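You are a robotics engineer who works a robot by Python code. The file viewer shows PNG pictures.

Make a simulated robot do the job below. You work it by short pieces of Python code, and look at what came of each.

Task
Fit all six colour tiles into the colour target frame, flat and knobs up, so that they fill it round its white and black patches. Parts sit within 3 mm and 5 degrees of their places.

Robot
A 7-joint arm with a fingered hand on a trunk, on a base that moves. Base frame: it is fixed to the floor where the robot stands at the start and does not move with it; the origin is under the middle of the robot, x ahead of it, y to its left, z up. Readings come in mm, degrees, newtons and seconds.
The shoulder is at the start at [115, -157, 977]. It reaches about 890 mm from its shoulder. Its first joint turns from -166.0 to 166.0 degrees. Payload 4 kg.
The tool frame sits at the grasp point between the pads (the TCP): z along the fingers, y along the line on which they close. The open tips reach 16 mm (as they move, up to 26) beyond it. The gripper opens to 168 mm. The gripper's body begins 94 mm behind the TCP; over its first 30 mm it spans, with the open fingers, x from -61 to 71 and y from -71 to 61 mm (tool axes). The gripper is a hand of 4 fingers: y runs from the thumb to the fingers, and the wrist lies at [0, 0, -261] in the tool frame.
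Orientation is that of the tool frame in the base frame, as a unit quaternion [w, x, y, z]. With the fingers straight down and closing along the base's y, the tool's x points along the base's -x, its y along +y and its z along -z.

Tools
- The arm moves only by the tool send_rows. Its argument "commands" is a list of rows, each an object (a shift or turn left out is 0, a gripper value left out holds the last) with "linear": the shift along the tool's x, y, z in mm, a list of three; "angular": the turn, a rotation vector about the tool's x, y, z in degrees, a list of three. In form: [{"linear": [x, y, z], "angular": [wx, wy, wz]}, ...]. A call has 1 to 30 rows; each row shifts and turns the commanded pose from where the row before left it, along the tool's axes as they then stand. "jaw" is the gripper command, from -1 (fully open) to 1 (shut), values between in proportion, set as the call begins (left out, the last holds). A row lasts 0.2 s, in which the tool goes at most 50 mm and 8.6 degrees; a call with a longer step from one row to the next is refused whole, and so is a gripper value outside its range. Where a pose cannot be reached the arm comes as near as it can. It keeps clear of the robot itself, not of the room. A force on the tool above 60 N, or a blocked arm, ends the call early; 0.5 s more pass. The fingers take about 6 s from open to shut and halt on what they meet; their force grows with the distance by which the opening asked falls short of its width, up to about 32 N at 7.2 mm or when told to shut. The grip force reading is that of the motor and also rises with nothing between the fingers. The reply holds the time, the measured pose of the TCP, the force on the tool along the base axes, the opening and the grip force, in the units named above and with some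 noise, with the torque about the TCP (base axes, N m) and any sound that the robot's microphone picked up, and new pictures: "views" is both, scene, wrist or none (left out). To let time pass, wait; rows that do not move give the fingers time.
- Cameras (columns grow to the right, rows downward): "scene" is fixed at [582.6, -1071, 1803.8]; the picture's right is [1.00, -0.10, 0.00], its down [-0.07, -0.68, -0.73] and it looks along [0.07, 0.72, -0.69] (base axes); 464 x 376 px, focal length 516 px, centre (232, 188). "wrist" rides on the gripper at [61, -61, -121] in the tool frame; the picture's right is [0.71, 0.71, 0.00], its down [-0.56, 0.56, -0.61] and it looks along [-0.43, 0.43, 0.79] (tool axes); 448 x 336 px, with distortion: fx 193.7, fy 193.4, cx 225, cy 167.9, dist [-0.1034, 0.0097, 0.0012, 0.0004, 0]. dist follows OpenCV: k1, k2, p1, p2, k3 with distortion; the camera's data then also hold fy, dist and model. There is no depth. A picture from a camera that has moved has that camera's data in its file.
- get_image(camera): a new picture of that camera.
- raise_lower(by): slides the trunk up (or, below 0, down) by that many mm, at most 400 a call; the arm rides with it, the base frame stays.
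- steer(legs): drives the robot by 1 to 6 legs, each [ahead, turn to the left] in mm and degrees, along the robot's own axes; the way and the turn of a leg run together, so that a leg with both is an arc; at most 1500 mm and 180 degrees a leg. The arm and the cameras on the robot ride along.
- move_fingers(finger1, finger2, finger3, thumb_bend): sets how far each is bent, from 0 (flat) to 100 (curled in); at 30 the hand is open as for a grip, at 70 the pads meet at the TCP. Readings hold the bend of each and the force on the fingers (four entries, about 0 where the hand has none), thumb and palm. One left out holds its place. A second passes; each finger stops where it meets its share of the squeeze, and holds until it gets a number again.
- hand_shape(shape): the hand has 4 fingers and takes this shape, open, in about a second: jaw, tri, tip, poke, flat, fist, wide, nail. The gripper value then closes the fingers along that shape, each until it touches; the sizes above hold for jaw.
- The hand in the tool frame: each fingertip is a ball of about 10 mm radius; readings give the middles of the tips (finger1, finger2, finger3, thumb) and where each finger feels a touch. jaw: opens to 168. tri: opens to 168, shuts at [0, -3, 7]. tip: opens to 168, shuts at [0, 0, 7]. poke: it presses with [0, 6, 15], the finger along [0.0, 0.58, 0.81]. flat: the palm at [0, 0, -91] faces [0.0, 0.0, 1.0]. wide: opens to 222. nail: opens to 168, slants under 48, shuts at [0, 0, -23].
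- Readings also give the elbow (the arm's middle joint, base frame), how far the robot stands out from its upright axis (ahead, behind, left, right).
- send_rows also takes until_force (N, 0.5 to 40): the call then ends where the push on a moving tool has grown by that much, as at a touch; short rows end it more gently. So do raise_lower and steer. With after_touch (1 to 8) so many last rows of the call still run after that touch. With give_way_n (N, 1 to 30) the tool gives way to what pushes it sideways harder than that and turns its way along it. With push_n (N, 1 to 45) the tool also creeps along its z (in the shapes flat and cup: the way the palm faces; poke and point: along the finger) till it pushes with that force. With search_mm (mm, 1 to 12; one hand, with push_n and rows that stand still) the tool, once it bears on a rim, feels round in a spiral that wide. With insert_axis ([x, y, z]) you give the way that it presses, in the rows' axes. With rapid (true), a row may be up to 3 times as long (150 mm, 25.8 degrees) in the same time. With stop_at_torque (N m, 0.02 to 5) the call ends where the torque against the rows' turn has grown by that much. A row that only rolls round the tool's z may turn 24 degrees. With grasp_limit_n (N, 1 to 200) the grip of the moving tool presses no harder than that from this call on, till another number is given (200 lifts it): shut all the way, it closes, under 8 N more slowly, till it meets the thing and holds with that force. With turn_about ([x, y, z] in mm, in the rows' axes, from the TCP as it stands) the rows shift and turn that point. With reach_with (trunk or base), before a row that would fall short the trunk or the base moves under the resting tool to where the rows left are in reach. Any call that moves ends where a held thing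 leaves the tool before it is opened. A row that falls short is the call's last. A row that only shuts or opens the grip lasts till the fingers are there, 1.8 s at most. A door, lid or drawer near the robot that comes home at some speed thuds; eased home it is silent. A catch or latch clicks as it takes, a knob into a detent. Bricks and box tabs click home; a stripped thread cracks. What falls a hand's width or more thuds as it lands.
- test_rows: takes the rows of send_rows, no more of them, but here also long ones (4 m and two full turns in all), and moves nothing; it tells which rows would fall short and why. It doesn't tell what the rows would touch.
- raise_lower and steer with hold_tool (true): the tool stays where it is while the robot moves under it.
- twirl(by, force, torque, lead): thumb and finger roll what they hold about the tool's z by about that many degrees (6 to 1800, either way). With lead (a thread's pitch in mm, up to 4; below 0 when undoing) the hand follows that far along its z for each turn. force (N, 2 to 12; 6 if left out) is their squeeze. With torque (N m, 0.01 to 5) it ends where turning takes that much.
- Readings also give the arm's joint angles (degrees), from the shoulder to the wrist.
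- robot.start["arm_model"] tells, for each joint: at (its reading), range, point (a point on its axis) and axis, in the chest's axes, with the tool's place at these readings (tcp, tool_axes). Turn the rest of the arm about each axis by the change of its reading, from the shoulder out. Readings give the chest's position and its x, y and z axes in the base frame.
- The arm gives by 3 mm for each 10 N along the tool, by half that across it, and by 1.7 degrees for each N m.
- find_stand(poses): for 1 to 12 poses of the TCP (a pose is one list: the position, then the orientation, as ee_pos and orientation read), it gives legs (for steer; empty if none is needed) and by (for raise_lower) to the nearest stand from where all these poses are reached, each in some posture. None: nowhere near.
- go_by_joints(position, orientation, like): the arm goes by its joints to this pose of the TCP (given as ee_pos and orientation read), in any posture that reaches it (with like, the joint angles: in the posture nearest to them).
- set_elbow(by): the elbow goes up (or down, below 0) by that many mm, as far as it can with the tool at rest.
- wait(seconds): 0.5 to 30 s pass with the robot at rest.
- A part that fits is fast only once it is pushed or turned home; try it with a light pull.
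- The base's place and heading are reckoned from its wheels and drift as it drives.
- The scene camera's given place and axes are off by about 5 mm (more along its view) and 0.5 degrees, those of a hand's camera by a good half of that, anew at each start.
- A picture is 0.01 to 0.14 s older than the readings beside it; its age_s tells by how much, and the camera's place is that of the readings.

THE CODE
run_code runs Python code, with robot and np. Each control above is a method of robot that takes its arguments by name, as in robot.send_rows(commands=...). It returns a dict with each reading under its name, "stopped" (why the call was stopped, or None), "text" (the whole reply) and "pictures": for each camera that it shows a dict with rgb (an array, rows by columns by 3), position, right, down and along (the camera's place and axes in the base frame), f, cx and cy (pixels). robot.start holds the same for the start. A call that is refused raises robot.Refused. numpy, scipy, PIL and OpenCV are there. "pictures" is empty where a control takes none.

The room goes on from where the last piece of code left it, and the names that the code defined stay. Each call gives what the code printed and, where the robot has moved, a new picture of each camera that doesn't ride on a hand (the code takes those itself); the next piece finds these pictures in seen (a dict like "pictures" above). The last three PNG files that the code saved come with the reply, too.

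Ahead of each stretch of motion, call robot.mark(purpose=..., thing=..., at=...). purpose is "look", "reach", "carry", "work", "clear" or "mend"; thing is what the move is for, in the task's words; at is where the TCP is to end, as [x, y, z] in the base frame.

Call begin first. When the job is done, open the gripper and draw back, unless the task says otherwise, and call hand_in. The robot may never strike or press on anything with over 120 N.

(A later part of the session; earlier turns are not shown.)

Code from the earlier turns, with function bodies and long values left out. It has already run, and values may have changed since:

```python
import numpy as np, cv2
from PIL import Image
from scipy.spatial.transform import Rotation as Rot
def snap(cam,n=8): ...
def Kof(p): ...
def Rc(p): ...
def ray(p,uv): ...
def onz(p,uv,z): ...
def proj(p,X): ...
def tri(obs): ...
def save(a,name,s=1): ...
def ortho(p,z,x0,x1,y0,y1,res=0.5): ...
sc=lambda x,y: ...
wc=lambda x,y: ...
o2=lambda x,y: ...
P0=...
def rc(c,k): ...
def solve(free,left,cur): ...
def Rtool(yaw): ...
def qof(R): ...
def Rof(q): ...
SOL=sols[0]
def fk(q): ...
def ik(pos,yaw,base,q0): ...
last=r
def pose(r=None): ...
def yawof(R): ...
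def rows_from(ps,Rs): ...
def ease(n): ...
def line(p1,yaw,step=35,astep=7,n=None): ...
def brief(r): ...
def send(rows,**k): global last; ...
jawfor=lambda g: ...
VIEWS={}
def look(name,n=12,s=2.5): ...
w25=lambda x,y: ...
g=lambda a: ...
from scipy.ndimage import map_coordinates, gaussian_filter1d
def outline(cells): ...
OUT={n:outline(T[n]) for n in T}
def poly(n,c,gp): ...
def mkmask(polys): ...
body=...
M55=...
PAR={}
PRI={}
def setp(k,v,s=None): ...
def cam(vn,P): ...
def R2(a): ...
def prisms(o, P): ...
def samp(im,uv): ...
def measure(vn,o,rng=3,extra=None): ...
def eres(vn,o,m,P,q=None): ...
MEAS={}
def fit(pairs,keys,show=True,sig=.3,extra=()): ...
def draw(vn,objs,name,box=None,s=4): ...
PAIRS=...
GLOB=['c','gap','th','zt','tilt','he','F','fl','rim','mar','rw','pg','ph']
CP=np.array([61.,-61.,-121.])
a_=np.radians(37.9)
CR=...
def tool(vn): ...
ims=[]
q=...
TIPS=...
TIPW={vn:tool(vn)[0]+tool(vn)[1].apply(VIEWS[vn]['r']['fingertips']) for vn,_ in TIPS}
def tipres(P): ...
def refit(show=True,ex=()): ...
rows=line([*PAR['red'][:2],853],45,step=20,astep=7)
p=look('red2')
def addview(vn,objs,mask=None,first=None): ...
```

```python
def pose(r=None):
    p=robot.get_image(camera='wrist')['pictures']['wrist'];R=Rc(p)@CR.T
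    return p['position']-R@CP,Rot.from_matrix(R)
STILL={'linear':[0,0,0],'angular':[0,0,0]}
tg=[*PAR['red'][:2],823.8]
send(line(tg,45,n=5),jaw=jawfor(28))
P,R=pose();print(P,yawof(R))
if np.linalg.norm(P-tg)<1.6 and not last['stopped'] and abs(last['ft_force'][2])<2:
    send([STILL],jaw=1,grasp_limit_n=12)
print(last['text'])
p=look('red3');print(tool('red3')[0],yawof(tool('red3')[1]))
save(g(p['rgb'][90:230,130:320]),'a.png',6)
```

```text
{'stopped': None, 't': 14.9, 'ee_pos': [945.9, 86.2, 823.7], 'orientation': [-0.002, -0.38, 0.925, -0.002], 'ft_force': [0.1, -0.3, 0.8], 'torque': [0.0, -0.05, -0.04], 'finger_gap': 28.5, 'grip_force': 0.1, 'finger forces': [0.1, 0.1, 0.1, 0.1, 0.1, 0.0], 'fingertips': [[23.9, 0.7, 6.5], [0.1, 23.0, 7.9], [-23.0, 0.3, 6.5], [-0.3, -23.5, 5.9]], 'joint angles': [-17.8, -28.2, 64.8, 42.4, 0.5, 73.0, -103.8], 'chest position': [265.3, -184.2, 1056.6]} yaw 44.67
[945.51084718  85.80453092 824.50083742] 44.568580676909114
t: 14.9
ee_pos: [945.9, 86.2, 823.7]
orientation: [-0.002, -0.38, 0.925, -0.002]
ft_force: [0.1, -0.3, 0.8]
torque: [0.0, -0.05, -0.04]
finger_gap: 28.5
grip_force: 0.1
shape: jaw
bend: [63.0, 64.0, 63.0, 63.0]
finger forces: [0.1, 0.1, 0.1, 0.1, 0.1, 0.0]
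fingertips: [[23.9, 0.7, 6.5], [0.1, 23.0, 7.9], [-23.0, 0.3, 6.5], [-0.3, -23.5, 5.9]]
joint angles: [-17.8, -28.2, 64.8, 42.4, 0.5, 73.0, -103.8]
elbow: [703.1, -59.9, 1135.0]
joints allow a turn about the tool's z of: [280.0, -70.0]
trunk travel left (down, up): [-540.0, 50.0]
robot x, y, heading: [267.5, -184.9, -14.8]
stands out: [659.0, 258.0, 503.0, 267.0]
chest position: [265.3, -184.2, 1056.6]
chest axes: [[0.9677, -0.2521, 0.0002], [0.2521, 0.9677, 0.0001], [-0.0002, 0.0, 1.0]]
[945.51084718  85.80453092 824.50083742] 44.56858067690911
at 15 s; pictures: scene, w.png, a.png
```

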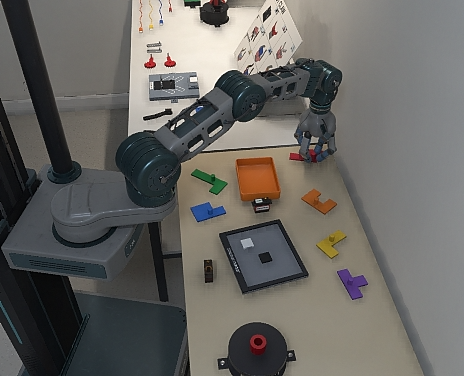

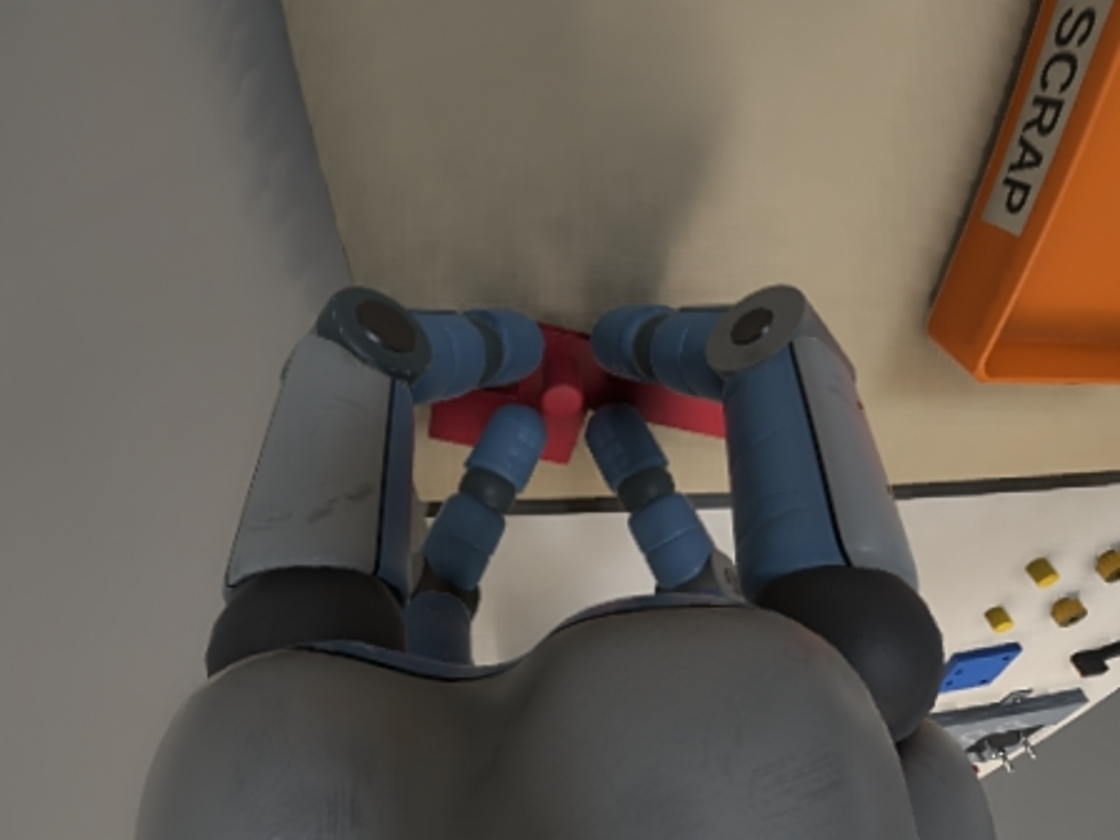

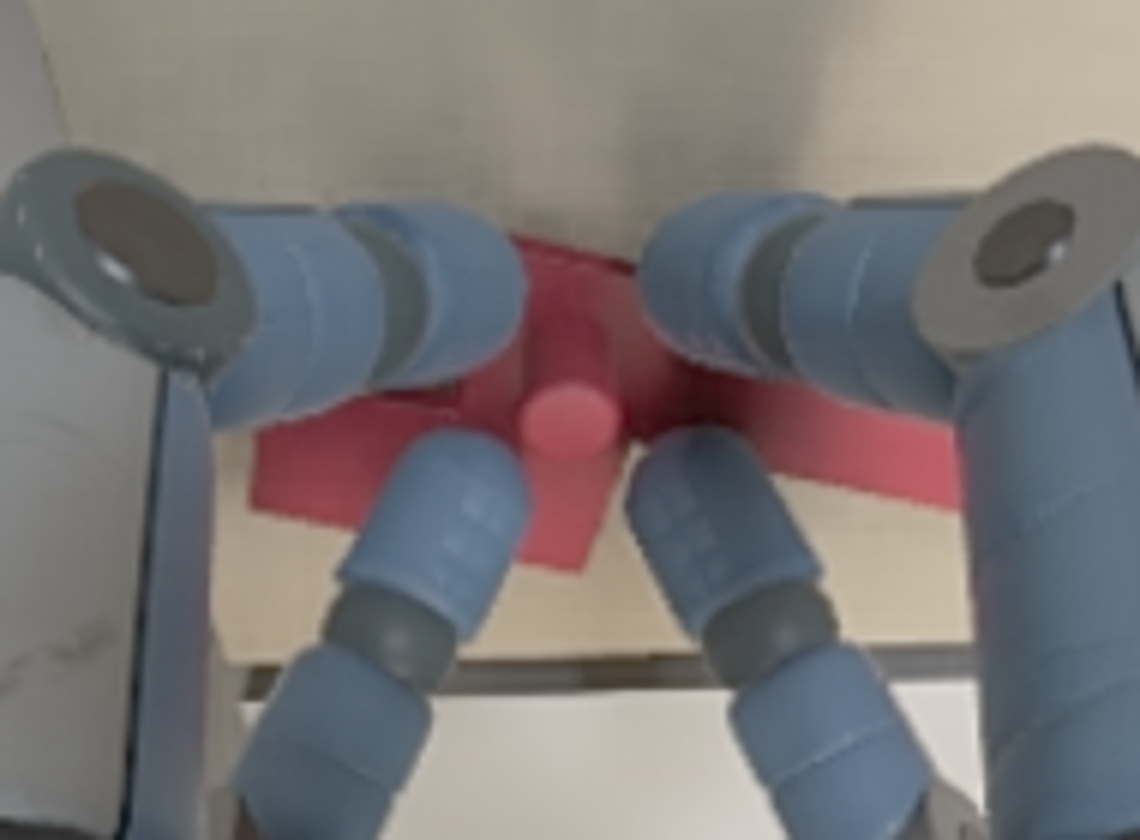

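```python
P,R=pose()
rows=line(P+[1.0,.6,-.4],R,n=1)+[STILL]*4
send(rows,jaw=1,grasp_limit_n=12)
print(last['text'])
p=look('red4');print(tool('red4')[0],yawof(tool('red4')[1]))
save(g(p['rgb'][90:230,130:320]),'a.png',6)
```

```text
{'stopped': None, 't': 16.3, 'ee_pos': [947.7, 87.6, 824.2], 'orientation': [-0.002, -0.38, 0.925, -0.001], 'ft_force': [0.2, -0.6, 1.2], 'torque': [0.03, 0.04, 0.0], 'finger_gap': 7.9, 'grip_force': 8.1, 'finger forces': [8.0, 11.2, 7.4, 0.0, 9.0, 0.1], 'fingertips': [[13.7, -0.1, 5.9], [0.2, 14.0, 7.9], [-13.5, -0.2, 6.6], [-0.4, -12.8, 7.1]], 'joint angles': [-18.1, -27.7, 65.1, 42.0, 0.3, 73.2, -103.8], 'chest position': [265.6, -184.0, 1056.6]} yaw 44.67
t: 16.3
ee_pos: [947.7, 87.6, 824.2]
orientation: [-0.002, -0.38, 0.925, -0.001]
ft_force: [0.2, -0.6, 1.2]
mean force: [0.22, -0.15, 1.25]
torque: [0.03, 0.04, 0.0]
finger_gap: 7.9
grip_force: 8.1
shape: jaw
bend: [68.0, 68.0, 69.0, 68.0]
finger forces: [8.0, 11.2, 7.4, 0.0, 9.0, 0.1]
fingertips: [[13.7, -0.1, 5.9], [0.2, 14.0, 7.9], [-13.5, -0.2, 6.6], [-0.4, -12.8, 7.1]]
touch: [[7.6, -0.4, 6.5], [0.2, 7.9, 9.3], [-6.2, -0.1, 6.3], [-0.3, -5.9, 7.1]]
joint angles: [-18.1, -27.7, 65.1, 42.0, 0.3, 73.2, -103.8]
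elbow: [704.7, -59.9, 1133.3]
joints allow a turn about the tool's z of: [280.0, -70.0]
trunk travel left (down, up): [-540.0, 50.0]
robot x, y, heading: [267.5, -184.9, -14.8]
stands out: [653.0, 258.0, 497.0, 267.0]
chest position: [265.6, -184.0, 1056.6]
chest axes: [[0.9677, -0.2521, 0.0], [0.2521, 0.9677, -0.0001], [0.0001, 0.0001, 1.0]]
[948.54586368  87.93471374 824.73451601] 44.70858927017167
at 16 s; pictures: scene, w.png, a.png
```

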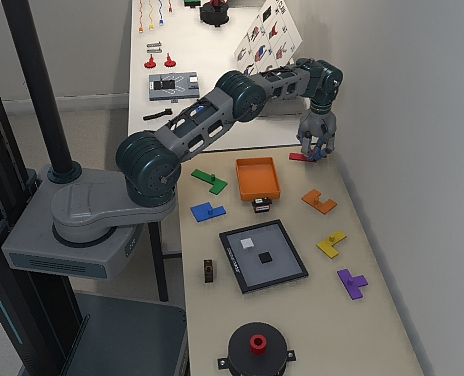

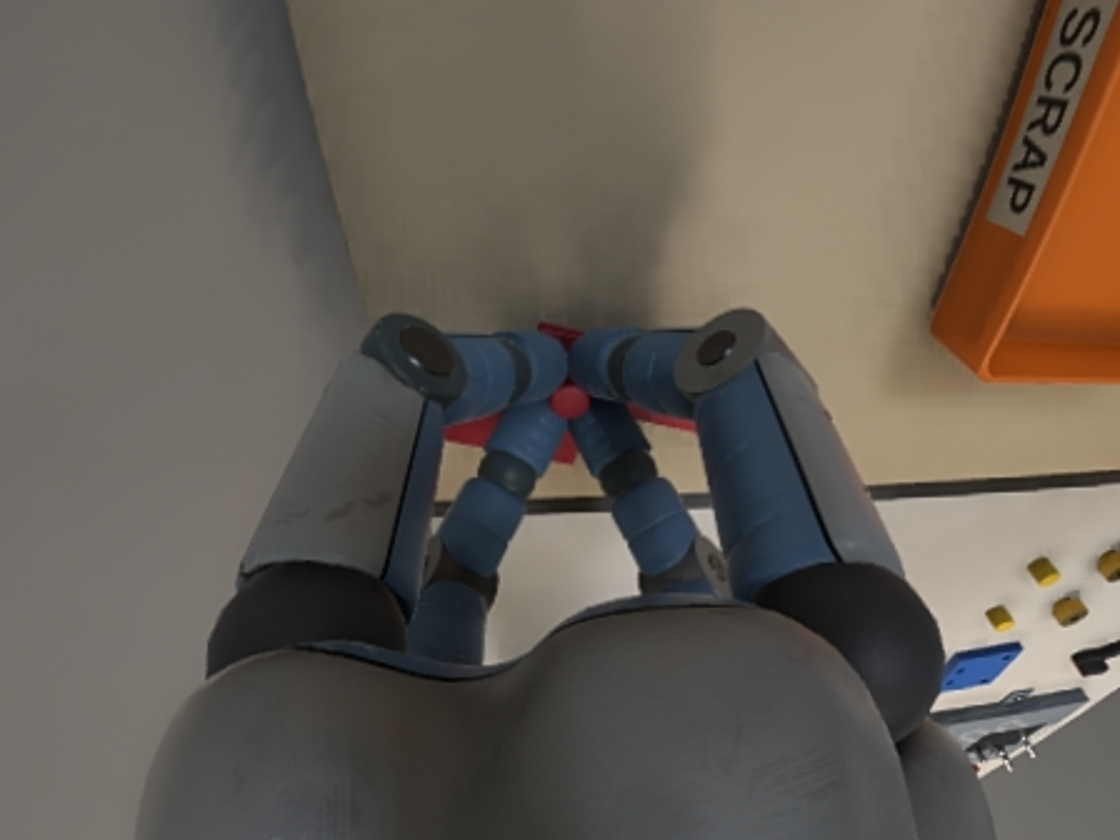

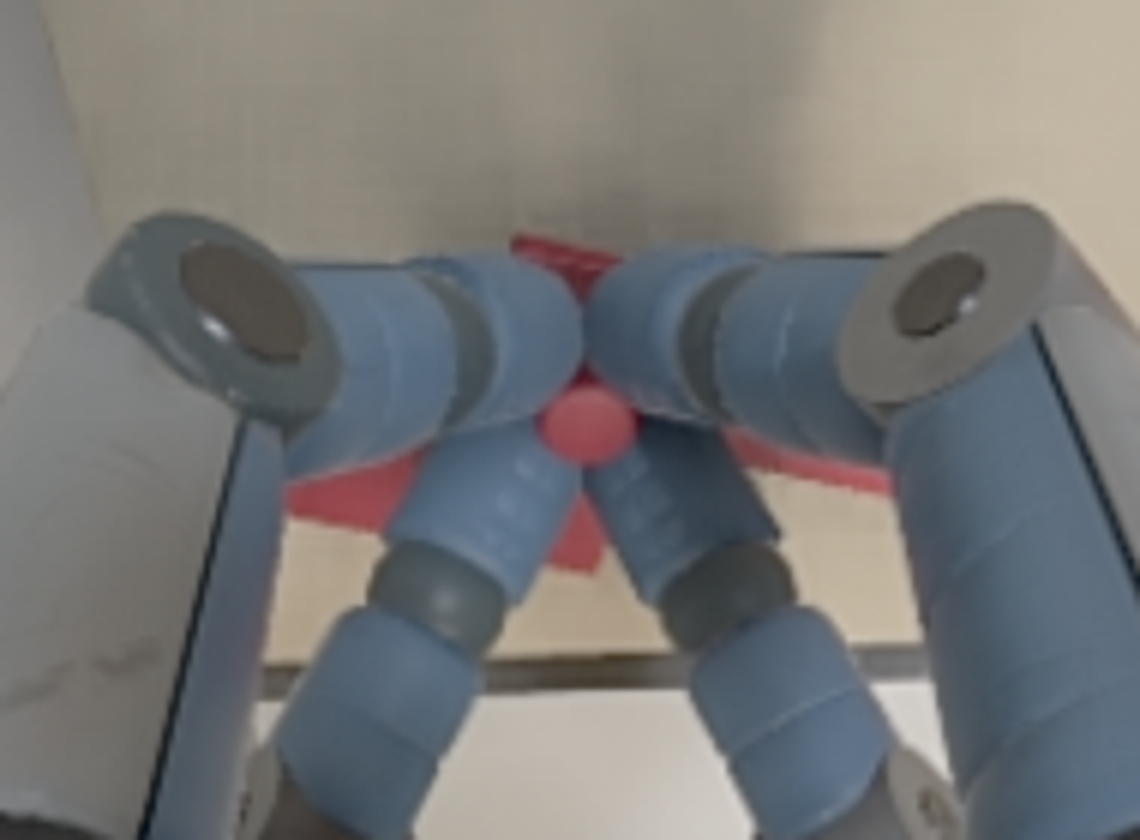

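```python
M28=mkmask([body,[(222,590),(280,360),(325,300),(360,284),(410,308),(510,305),(540,325),(544,350),(520,380),(415,402),(412,590)],[(410,600),(428,535),(462,470),(495,410),(525,402),(547,420),(540,455),(490,570),(470,660),(410,660)],[(585,425),(605,403),(635,405),(668,460),(710,550),(750,590),(660,600),(600,470)],[(735,580),(724,400),(610,375),(590,345),(605,315),(630,304),(725,305),(775,283),(810,300),(858,370),(920,600)]])
M8=mkmask([body,[(235,585),(335,370),(370,322),(400,310),(445,333),(530,328),(558,338),(568,360),(580,335),(610,325),(695,328),(740,306),(775,318),(822,390),(908,580),(725,580),(697,425),(632,410),(652,450),(660,480),(690,520),(735,590),(640,600),(610,510),(570,430),(535,490),(500,570),(480,660),(410,660),(425,545),(470,480),(484,450),(500,410),(444,428),(425,590)]])
addview('red3',['red'],M28);print(PAR['v_red3'],len(MEAS['red3','red']))
VIEWS['red4']['mask']=M8
a=ortho(cam('red3',{'he':PAR['he']}),800,780,1040,0,300,.5);b=ortho(cam('red4',{'he':PAR['he']}),800,780,1040,0,300,.5)
def edgepos(im,sl,ax):
    f=im[sl].mean(2).mean(1-ax);gr=np.abs(gaussian_filter1d(f,2,order=1));k=gr[3:-3].argmax()+3;return (k+.5*(gr[k-1]-gr[k+1])/(gr[k-1]-2*gr[k]+gr[k+1]))*.5
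for nm,sl,ax in[('table edge x',np.s_[500:540,440:490],1),('table end y',np.s_[255:278,320:345],0)]:
    print(nm,edgepos(a,sl,ax),edgepos(b,sl,ax))
save(g(np.hstack([a,b,128+2*(a-b)])),'a.png')
```

```text
[ 0.21060424  0.00664382  0.09213177  0.00925224  0.00429043 -0.05162904] 28
table edge x 11.584439799189568 13.741602391004562
table end y 9.355131417512894 7.897546276450157
at 16 s; pictures: a.png
```

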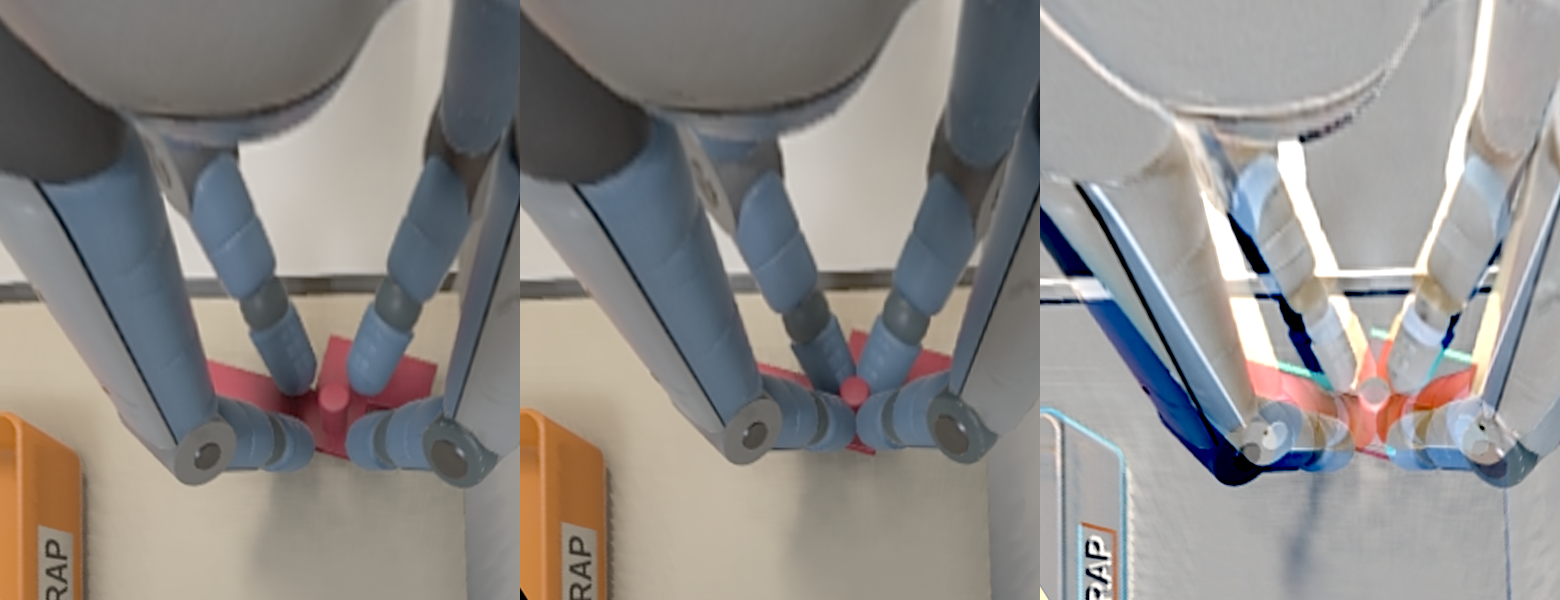

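```python
VS=[.9,.9,.6,.12,.12,.12]
for v in VIEWS: 
    if 'v_'+v in PAR: PRI['v_'+v]=(np.zeros(6),np.array(VS))
def addview(vn,objs,mask=None,first=None,rngs=(3,2,1.6)):
    if mask is not None:VIEWS[vn]['mask']=mask
    setp('v_'+vn,np.zeros(6),VS)
    for rng in rngs:
        for o in objs:MEAS[vn,o]=measure(vn,o,rng,VIEWS[vn].get('occ',{}).get(o))
        fit([(vn,o) for o in objs],['v_'+vn]+(first or []),show=False,sig=.3 if rng<2 else .7)
    for o in objs:
        if (vn,o) not in PAIRS and len(MEAS[vn,o])>5:PAIRS.append((vn,o))
def goal(n):
    o,k,_=SOL[n];F=PAR['F'];return np.r_[F[:2]+R2(F[2])@((np.array(o)-[2,2.5])*PAR['c'][0]),(F[2]+90*k+180)%360-180]
wrap=lambda a:(a+180)%360-180
def arc(p1,dyaw,h0,h1,step=32,astep=7.5,lim=30):
    p0,R0=pose();p1=np.array(p1,float);y0=yawof(R0);E=(R0*Rtool(y0).inv()).as_rotvec()
    t=np.linspace(0,1,400)[:,None];s=(3*t**2-2*t**3)[:,0]
    B=(1-t)**3*p0+3*t*(1-t)**2*(p0+[0,0,h0])+3*t*t*(1-t)*(p1+[0,0,h1])+t**3*p1
    cost=np.r_[0,np.cumsum(np.maximum(np.linalg.norm(np.diff(B,axis=0),axis=1)/step,np.abs(np.diff(s)*dyaw)/astep))]
    n=3
    while np.diff(ease(n)).max()*cost[-1]>1:n+=1
    c=ease(n)*cost[-1];ps=np.c_[[np.interp(c,cost,B[:,k]) for k in range(3)]].T;ss=np.interp(c,cost,s)
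    return rows_from(ps,[Rtool(y0+dyaw*a) for a in ss])
G=goal('red');dy=wrap(G[2]-PAR['red'][2]);print(G,dy)
rows=arc([G[0],G[1],838],dy,115,100)+[STILL]
print(len(rows),robot.test_rows(commands=rows)['text'])
robot.mark(purpose='carry',thing='red colour tile',at=[float(G[0]),float(G[1]),829])
send(rows)
p=look('red5')
```

```text
[ 690.63581632 -263.80269904  -77.50437286] -61.76220269207158
19 every row is in reach
fingertips at the last pose, as now bent (base frame): [[676.0, -261.0, 831.0], [694.0, -251.0, 831.0], [702.0, -268.0, 832.0], [686.0, -277.0, 831.0]]
{'stopped': None, 't': 20.5, 'ee_pos': [689.5, -266.3, 837.9], 'orientation': [0.002, 0.147, 0.989, -0.004], 'ft_force': [-0.2, 0.3, -0.7], 'torque': [-0.04, -0.01, 0.0], 'finger_gap': 8.0, 'grip_force': 12.1, 'finger forces': [11.0, 12.4, 10.1, 0.0, 13.3, 0.0], 'fingertips': [[14.0, -0.3, 6.8], [0.1, 12.9, 7.1], [-11.4, -0.6, 5.5], [-0.2, -12.8, 5.8]], 'joint angles': [43.2, -73.4, 11.5, 131.6, 0.5, 37.0, -57.8], 'chest position': [265.7, -184.0, 1056.1]} yaw -16.91
at 20 s; pictures: scene, w.png
```

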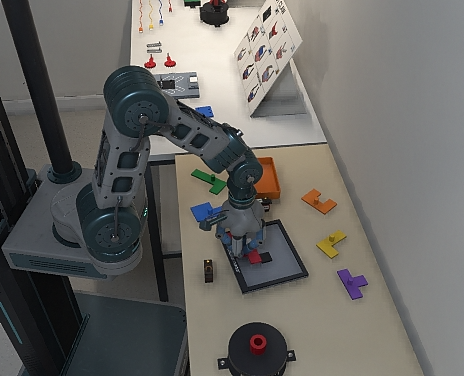

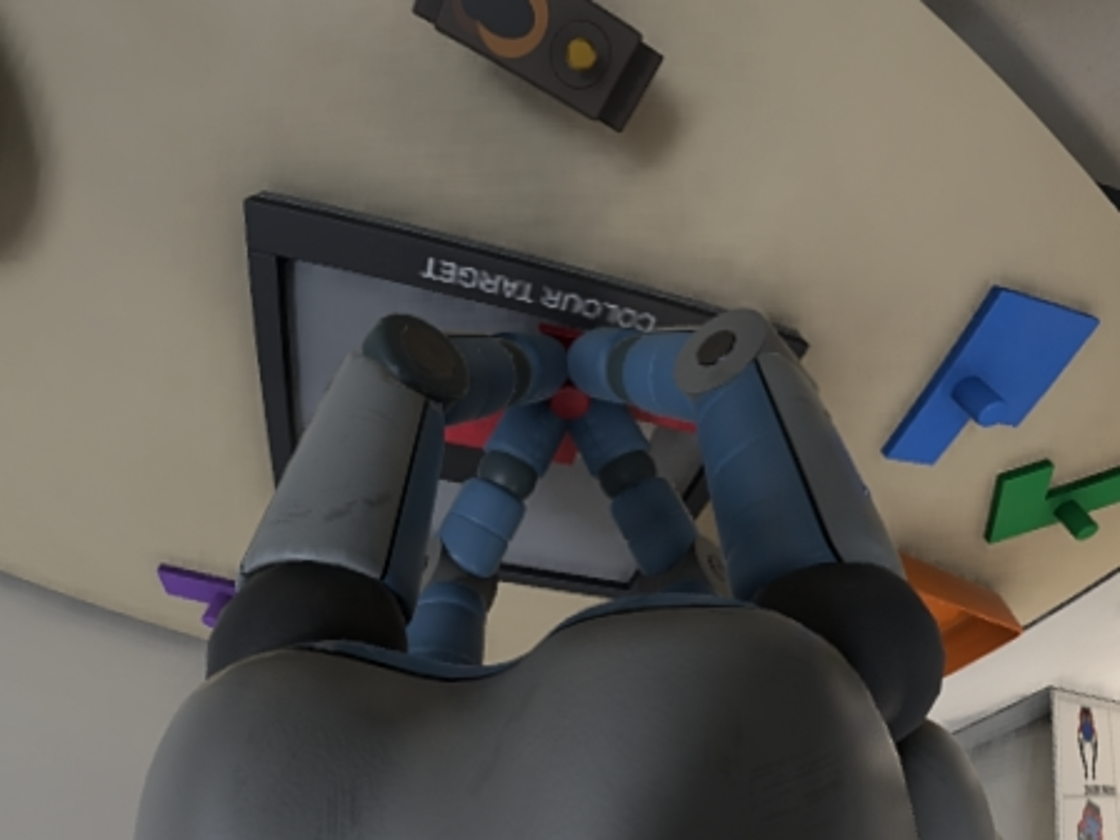

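```python
def ttool(vn):
    p=VIEWS[vn];e=PAR.get('v_'+vn,np.zeros(6));R=Rot.from_rotvec(np.radians(e[3:])).as_matrix()@Rc(p)@CR.T
    return p['position']+e[:3]-R@CP,Rot.from_matrix(R)
def v2T(v): return np.array([v[0],v[1],v[3]]),Rot.from_rotvec(np.radians([v[4],v[5],0]))*Rot.from_euler('z',v[2],degrees=True)
def T2v(t,R):
    z=R.apply([0,0,1]);rv=np.cross([0,0,1],z);y=(Rot.from_rotvec(rv).inv()*R).as_euler('zyx',degrees=True)[0]
    return np.array([t[0],t[1],y,t[2],*np.degrees(rv[:2])])
def inhand(vn,v):
    P,R=ttool(vn);t,Q=v2T(v);return R.inv().apply(t-P),R.inv()*Q
def fromhand(vn,H):
    P,R=ttool(vn);return T2v(P+R.apply(H[0]),R*H[1])
def silh(vn,objs,d=5,knob=True):
    q=cam(vn,PAR);m=np.zeros((336,448),np.uint8)
    for o in objs:
        for top,bot in prisms(o,PAR):
            for E in(top,bot):
                X=np.concatenate([np.linspace(E[i],E[(i+1)%len(E)],6) for i in range(len(E))]);cv2.fillPoly(m,[np.round(proj(q,X)).astype(np.int32)],1)
    return cv2.dilate(m,np.ones((d,d),np.uint8))>0
def ztab(xy): return PAR['zt'][0]+(np.array(xy)-[750,-260])@np.radians(PAR['tilt'])
# red4: true pose = red3 + measured shift
setp('v_red4',np.r_[cam('red3',PAR)['position']+[.9,.7,-.2]-cam('red4',{'he':PAR['he']})['position'],np.degrees((ttool('red3')[1]*tool('red4')[1].inv()).as_rotvec())])
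v=PAR['red'];setp('red_h4',[v[0],v[1],v[2],ztab(v[:2])+PAR['th'][0],0,0],[3,3,3,.1,.3,.3])
for rng in(2.5,1.6):
    MEAS['red4','red_h4']=measure('red4','red_h4',rng);fit([('red4','red_h4')],['red_h4'],show=rng<2)
H=inhand('red4',PAR['red_h4']);print('in hand',H[0])
VIEWS['red5']['mask']=M8;setp('v_red5',np.zeros(6),VS)
setp('red_h',fromhand('red5',H));VIEWS['red5']['occ']={'frame':silh('red5',['red_h'],7)}
q=cam('red5',PAR)
def init2(n,vn,i,j,ui,uj):
    X=onz(cam(vn,PAR),[ui,uj],803.6)[:,:2];m=poly(n,28,.3)[[i,j]];a=np.degrees(np.arctan2(*(X[1]-X[0])[::-1])-np.arctan2(*(m[1]-m[0])[::-1]))
    setp(n,[*(X.mean(0)-R2(a)@m.mean(0)),wrap(a)]);print(n,PAR[n])
print(OUT['blue'][0],OUT['green'][0])
init2('blue','red5',0,1,w25(995,290),w25(884,456))
setp('green',[*(PAR['blue'][:2]+np.array(P0['green'][:2])-P0['blue'][:2]),-40])
addview('red5',['frame','blue','green'],first=['blue','green'],rngs=(4,3,2,1.6))
refit()
def held(vn,n,H,sg=(.5,.5,1.5,.3,.4,.4)):
    o=n+'_h';setp(o,fromhand(vn,H),sg);print('pred',PAR[o].round(2))
    for rng in(2.5,1.6):
        MEAS[vn,o]=measure(vn,o,rng);fit([(vn,o)],[o],show=rng<2)
    print('goal',goal(n).round(2),'err',(PAR[o][:3]-goal(n)).round(2));return inhand(vn,PAR[o])
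H5=held('red5','red',H);print(H5[0],ttool('red5')[0])
draw('red5',['frame','red_h'],'a.png',s=5);draw('red5',['blue','green'],'b.png',s=6);draw('red4',['red_h4'],'c.png',s=7)
```

```text
red_h4 [ 9.4616e+02  8.7580e+01 -1.5690e+01  8.0292e+02 -4.0000e-02  2.0000e-02] +- [0.49 0.22 0.39 0.1  0.27 0.29]
{'red4:red_h4': (11, 0.02)}
in hand [-0.4920184   1.14043166 21.4845754 ]
[[-1.5 -0.5]
 [ 1.5 -0.5]
 [ 1.5  0.5]
 [ 0.5  0.5]
 [ 0.5  1.5]
 [-1.5  1.5]] [[-2.5 -0.5]
 [ 0.5 -0.5]
 [ 0.5 -1.5]
 [ 1.5 -1.5]
 [ 1.5  0.5]
 [-2.5  0.5]]
blue [ 626.32721575 -115.19726331   19.28669613]
c [27.98] +- [0.07]
gap [0.37] +- [0.09]
th [4.37] +- [0.22]
zt [799.27] +- [0.9]
tilt [-0.01 -0.08] +- [0.08 0.08]
he [-1.41 -1.67  1.68 -0.06  0.23  0.2 ] +- [0.47 0.46 0.74 0.1  0.11 0.12]
F [ 748.16 -265.79   12.53] +- [0.69 0.65 0.12]
fl [6.45] +- [0.51]
rim [4.54] +- [0.25]
mar [0.57] +- [0.23]
rw [ 9.96 15.9 ] +- [0.15 0.17]
pg [0.51] +- [0.2]
ph [4.55] +- [0.48]
blue [ 626.09 -113.88   18.08] +- [0.67 0.82 0.28]
green [642.38  15.82 -38.17] +- [0.83 1.15 0.57]
orange [ 916.75 -100.36  -51.23] +- [0.69 0.69 0.25]
red [947.03  86.73 -15.55] +- [0.69 0.8  0.19]
yellow [ 927.33 -234.13   30.17] +- [0.98 0.88 1.21]
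v_f1 [ 0.75  0.25 -0.19  0.03  0.07 -0.06] +- [0.58 0.61 0.44 0.09 0.09 0.08]
v_red1 [-0.55 -0.37  0.04  0.05 -0.02  0.05] +- [0.6  0.61 0.44 0.09 0.1  0.11]
v_red2 [ 0.06 -0.2   0.08 -0.    0.   -0.  ] +- [0.62 0.62 0.47 0.11 0.11 0.11]
v_red3 [ 0.17 -0.13  0.19  0.02  0.02 -0.05] +- [0.62 0.62 0.48 0.11 0.11 0.11]
v_red5 [ 0.15  0.75 -0.37 -0.06  0.07  0.02] +- [0.56 0.59 0.43 0.09 0.09 0.09]
v_w1 [-0.58 -0.3   0.25  0.01 -0.07  0.1 ] +- [0.79 0.79 0.57 0.09 0.09 0.1 ]
{'w1:frame': (122, 0.12), 'f1:frame': (293, 0.08), 'w1:yellow': (14, 0.2), 'f1:yellow': (13, 0.08), 'f1:orange': (21, 0.12), 'red1:orange': (72, 0.23), 'red1:red': (49, 0.09), 'red2:red': (55, 0.07), 'red3:red': (28, 0.09), 'red5:frame': (133, 0.08), 'red5:blue': (64, 0.08), 'red5:green': (34, 0.07)}
pred [ 6.9003e+02 -2.6392e+02 -7.7180e+01  8.1623e+02 -6.1000e-01 -3.4000e-01]
red_h [ 6.9045e+02 -2.6400e+02 -7.6850e+01  8.1629e+02 -7.0000e-01 -3.5000e-01] +- [0.25 0.45 0.84 0.28 0.39 0.38]
{'red5:red_h': (8, 0.2)}
goal [ 690.51 -264.27  -77.47] err [-0.06  0.27  0.62]
[-0.91328489  1.18137004 21.42504838] [ 689.2107357  -264.66233939  837.72273161]
at 20 s; pictures: a.png, b.png, c.png
```

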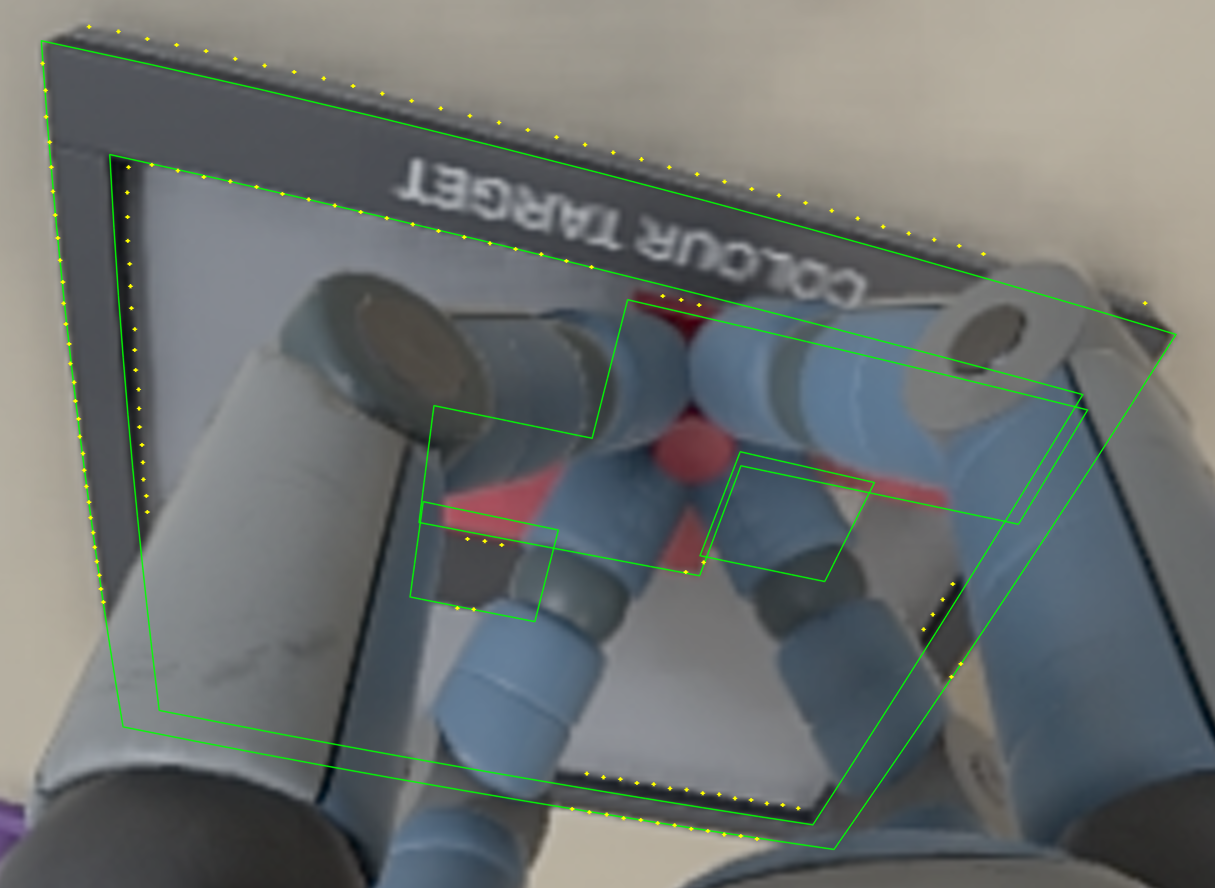

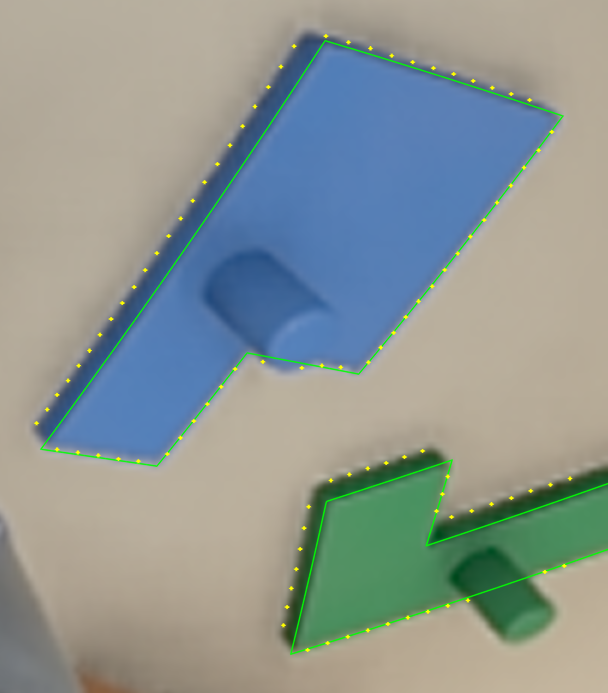

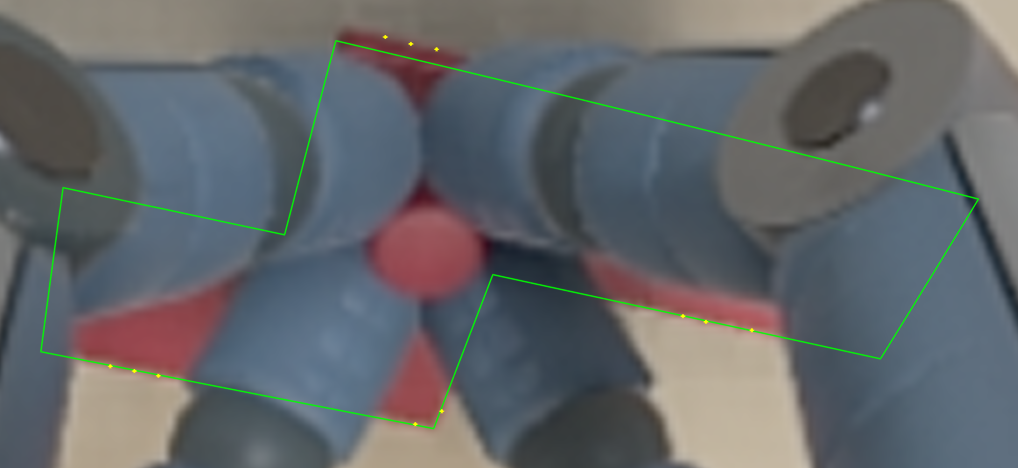

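```python
def rel(ds,dyaws=None):
    # rows from successive base-frame shifts (and turns about the vertical)
    P,R=pose();ps=[P];Rs=[R]
    for i,d in enumerate(ds):
        ps.append(ps[-1]+np.array(d,float));Rs.append(Rot.from_euler('z',dyaws[i] if dyaws and i<len(dyaws) else 0,degrees=True)*Rs[-1])
    return rows_from(ps,Rs)
send(rel([[.15,-.2,-.8]]+[[0,0,-1.4]]*3+[[0,0,-1.0],[0,0,-.6],[0,0,0],[0,0,0]],[-.3]),until_force=4)
print(last['text'])
p=look('red6');p['mask']=M8
def check(vn,n,H,others=()):
    setp('v_'+vn,np.zeros(6),VS);setp(n+'_h',fromhand(vn,H))
    placed=[k for k in PAR if k.endswith('_in')]
    VIEWS[vn]['occ']={'frame':silh(vn,[n+'_h']+placed,7)}
    addview(vn,['frame']+list(others));print('tool',ttool(vn)[0].round(2),PAR['v_'+vn].round(2),len(MEAS[vn,'frame']))
    H2=held(vn,n,H);print('in hand',H2[0].round(2),'seated top z',round(ztab(goal(n)[:2])+PAR['fl'][0]+PAR['th'][0],2))
    draw(vn,['frame',n+'_h'],'a.png',s=5);return H2
H6=check('red6','red',H,['blue','green'])
```

```text
{'stopped': None, 't': 22.2, 'ee_pos': [689.6, -266.3, 831.7], 'orientation': [0.001, 0.152, 0.988, -0.003], 'ft_force': [1.2, -2.9, 1.6], 'torque': [0.02, 0.06, 0.03], 'finger_gap': 7.9, 'grip_force': 11.7, 'finger forces': [10.9, 14.5, 10.6, 0.1, 13.1, 0.1], 'fingertips': [[14.0, -0.3, 6.8], [0.1, 12.9, 7.1], [-11.4, -0.6, 5.5], [-0.1, -13.2, 7.2]], 'joint angles': [43.1, -73.3, 12.4, 131.9, 0.5, 35.7, -57.2], 'chest position': [265.6, -184.4, 1056.1]} yaw -17.49
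t: 22.2
ee_pos: [689.6, -266.3, 831.7]
orientation: [0.001, 0.152, 0.988, -0.003]
ft_force: [1.2, -2.9, 1.6]
mean force: [1.18, -2.89, 1.49]
torque: [0.02, 0.06, 0.03]
finger_gap: 7.9
grip_force: 11.7
shape: jaw
bend: [68.0, 68.0, 69.0, 68.0]
finger forces: [10.9, 14.5, 10.6, 0.1, 13.1, 0.1]
fingertips: [[14.0, -0.3, 6.8], [0.1, 12.9, 7.1], [-11.4, -0.6, 5.5], [-0.1, -13.2, 7.2]]
touch: [[6.5, 0.1, 6.3], [0.1, 8.2, 8.6], [-6.4, -0.1, 6.1], [-0.4, -6.6, 7.3]]
joint angles: [43.1, -73.3, 12.4, 131.9, 0.5, 35.7, -57.2]
elbow: [499.7, -316.6, 1303.4]
joints allow a turn about the tool's z of: [240.0, -110.0]
trunk travel left (down, up): [-540.0, 50.0]
robot x, y, heading: [267.5, -184.9, -14.8]
stands out: [496.0, 259.0, 267.0, 267.0]
chest position: [265.6, -184.4, 1056.1]
chest axes: [[0.9677, -0.2523, -0.0001], [0.2523, 0.9677, 0.0002], [0.0001, -0.0002, 1.0]]
tool [ 689.16 -264.89  831.76] [-0.2   1.66 -0.17 -0.1  -0.   -0.05] 128
pred [ 6.9002e+02 -2.6412e+02 -7.7720e+01  8.1027e+02 -5.2000e-01 -3.9000e-01]
red_h [ 6.9085e+02 -2.6409e+02 -7.6390e+01  8.1043e+02 -6.5000e-01 -4.8000e-01] +- [0.33 0.44 0.74 0.28 0.39 0.37]
{'red6:red_h': (8, 0.35)}
goal [ 690.51 -264.27  -77.47] err [0.35 0.18 1.08]
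in hand [-1.29  1.41 21.32] seated top z 810.11
at 22 s; pictures: scene, w.png, a.png
```

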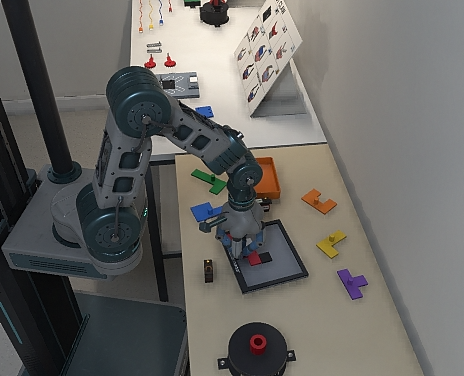

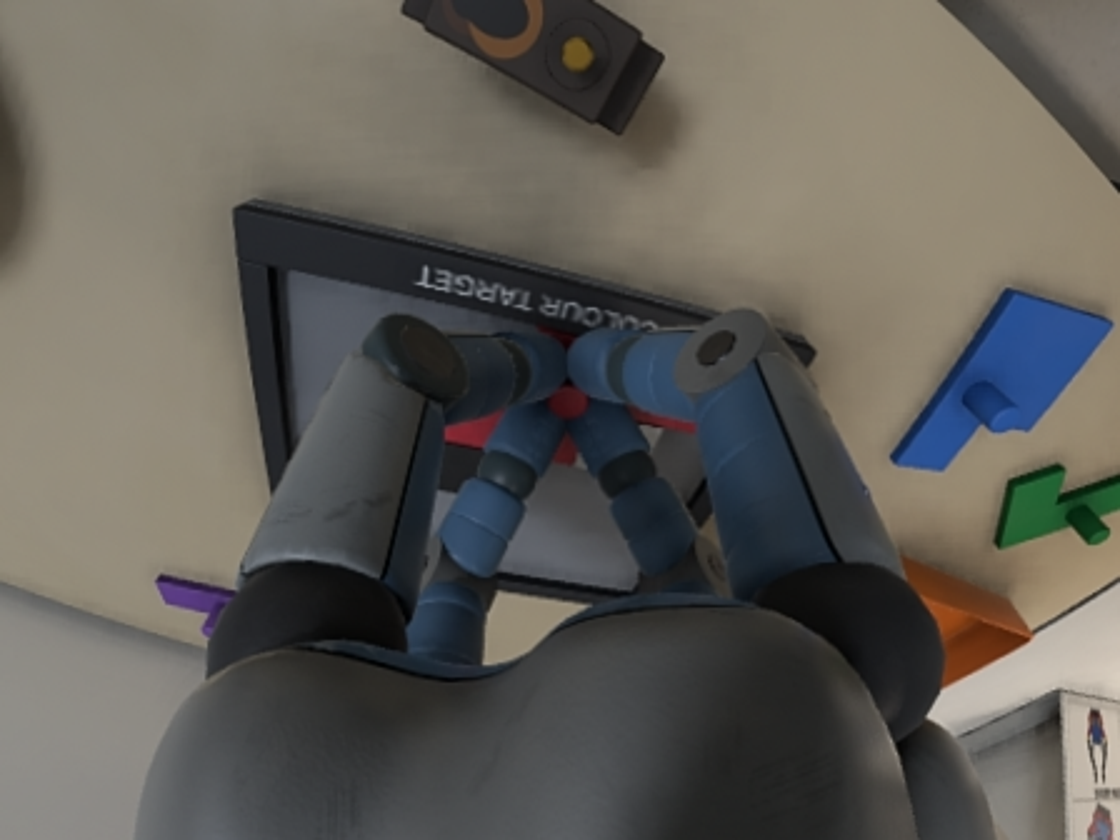

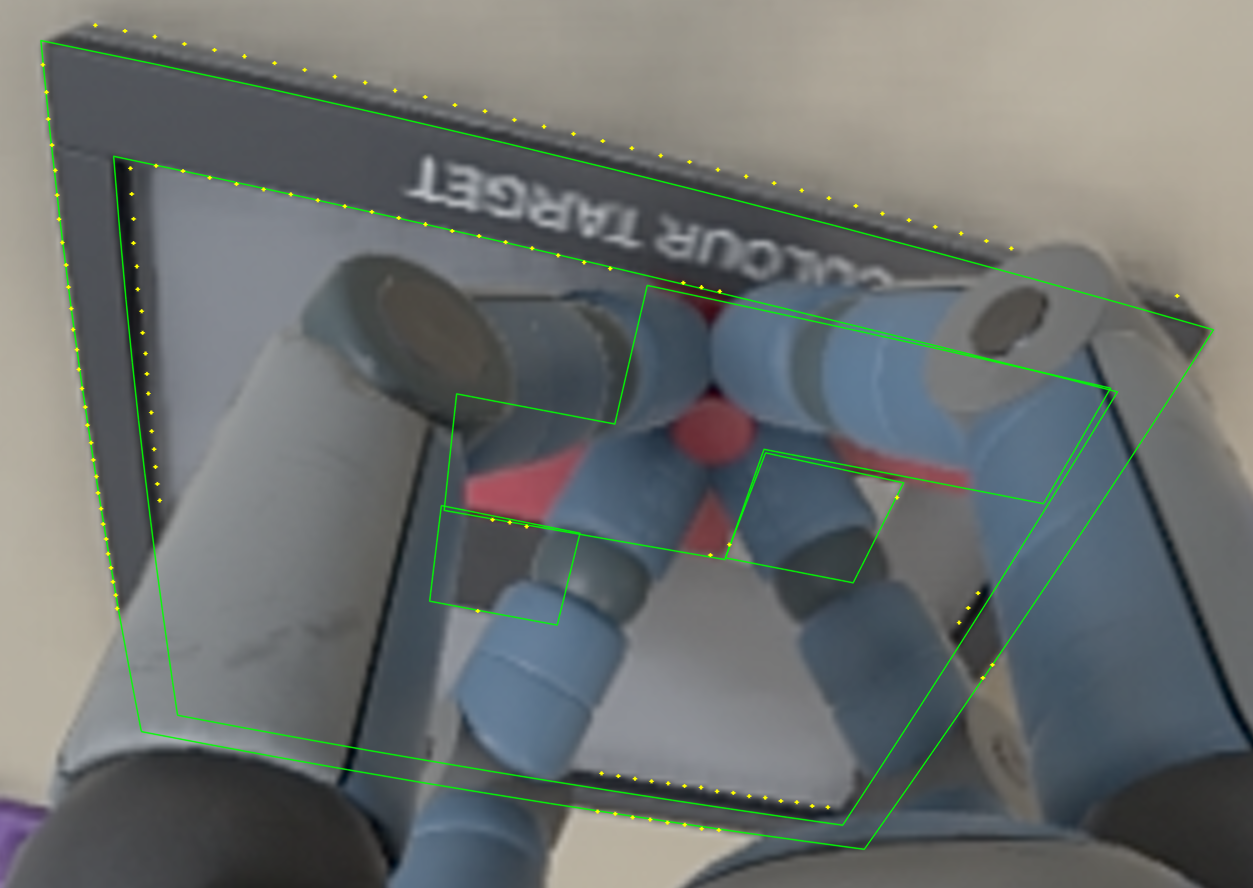

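```python
def release(n,vn):
    P,R=pose()
    robot.mark(purpose='clear',thing=n+' colour tile',at=[float(P[0]),float(P[1]),float(P[2]+45)])
    send([STILL]*3+rel([[0,0,4],[0,0,10],[0,0,14],[0,0,11],[0,0,6]]),jaw=jawfor(56))
    p=look(vn);p['mask']=M55
def after(n,vn,others=()):
    setp(n+'_in',goal(n),[2,2,2]);setp('v_'+vn,np.zeros(6),VS)
    placed=[k for k in PAR if k.endswith('_in')]
    VIEWS[vn]['occ']={'frame':silh(vn,placed,7)}
    addview(vn,['frame']+list(others))
    for o in placed:
        for rng in(2,1.6):
            MEAS[vn,o]=measure(vn,o,rng)
            if len(MEAS[vn,o])>8:fit([(vn,o)],[o],show=False)
        e=PAR[o]-goal(o[:-3]);print(o,len(MEAS[vn,o]),'err u,v',(R2(-PAR['F'][2])@e[:2]).round(2),'yaw',e[2].round(2))
    draw(vn,['frame']+placed,'a.png',s=5)
release('red','red7');after('red','red7',['blue','green'])
```

```text
{'stopped': None, 't': 25.6, 'ee_pos': [689.0, -265.7, 875.8], 'orientation': [0.001, 0.152, 0.988, -0.004], 'ft_force': [0.5, -0.7, 0.7], 'torque': [-0.01, 0.02, 0.02], 'finger_gap': 56.6, 'grip_force': 0.1, 'finger forces': [0.1, 0.1, 0.1, 0.0, 0.1, 0.0], 'fingertips': [[36.2, 0.1, 6.8], [0.6, 38.1, 6.0], [-38.0, 0.2, 6.3], [0.2, -37.7, 6.6]], 'joint angles': [42.8, -73.2, 5.0, 130.1, 0.6, 45.0, -57.2], 'chest position': [265.5, -184.2, 1056.1]} yaw -17.49
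red_in 50 err u,v [0.3  0.77] yaw -0.17
at 26 s; pictures: scene, w.png, a.png
```

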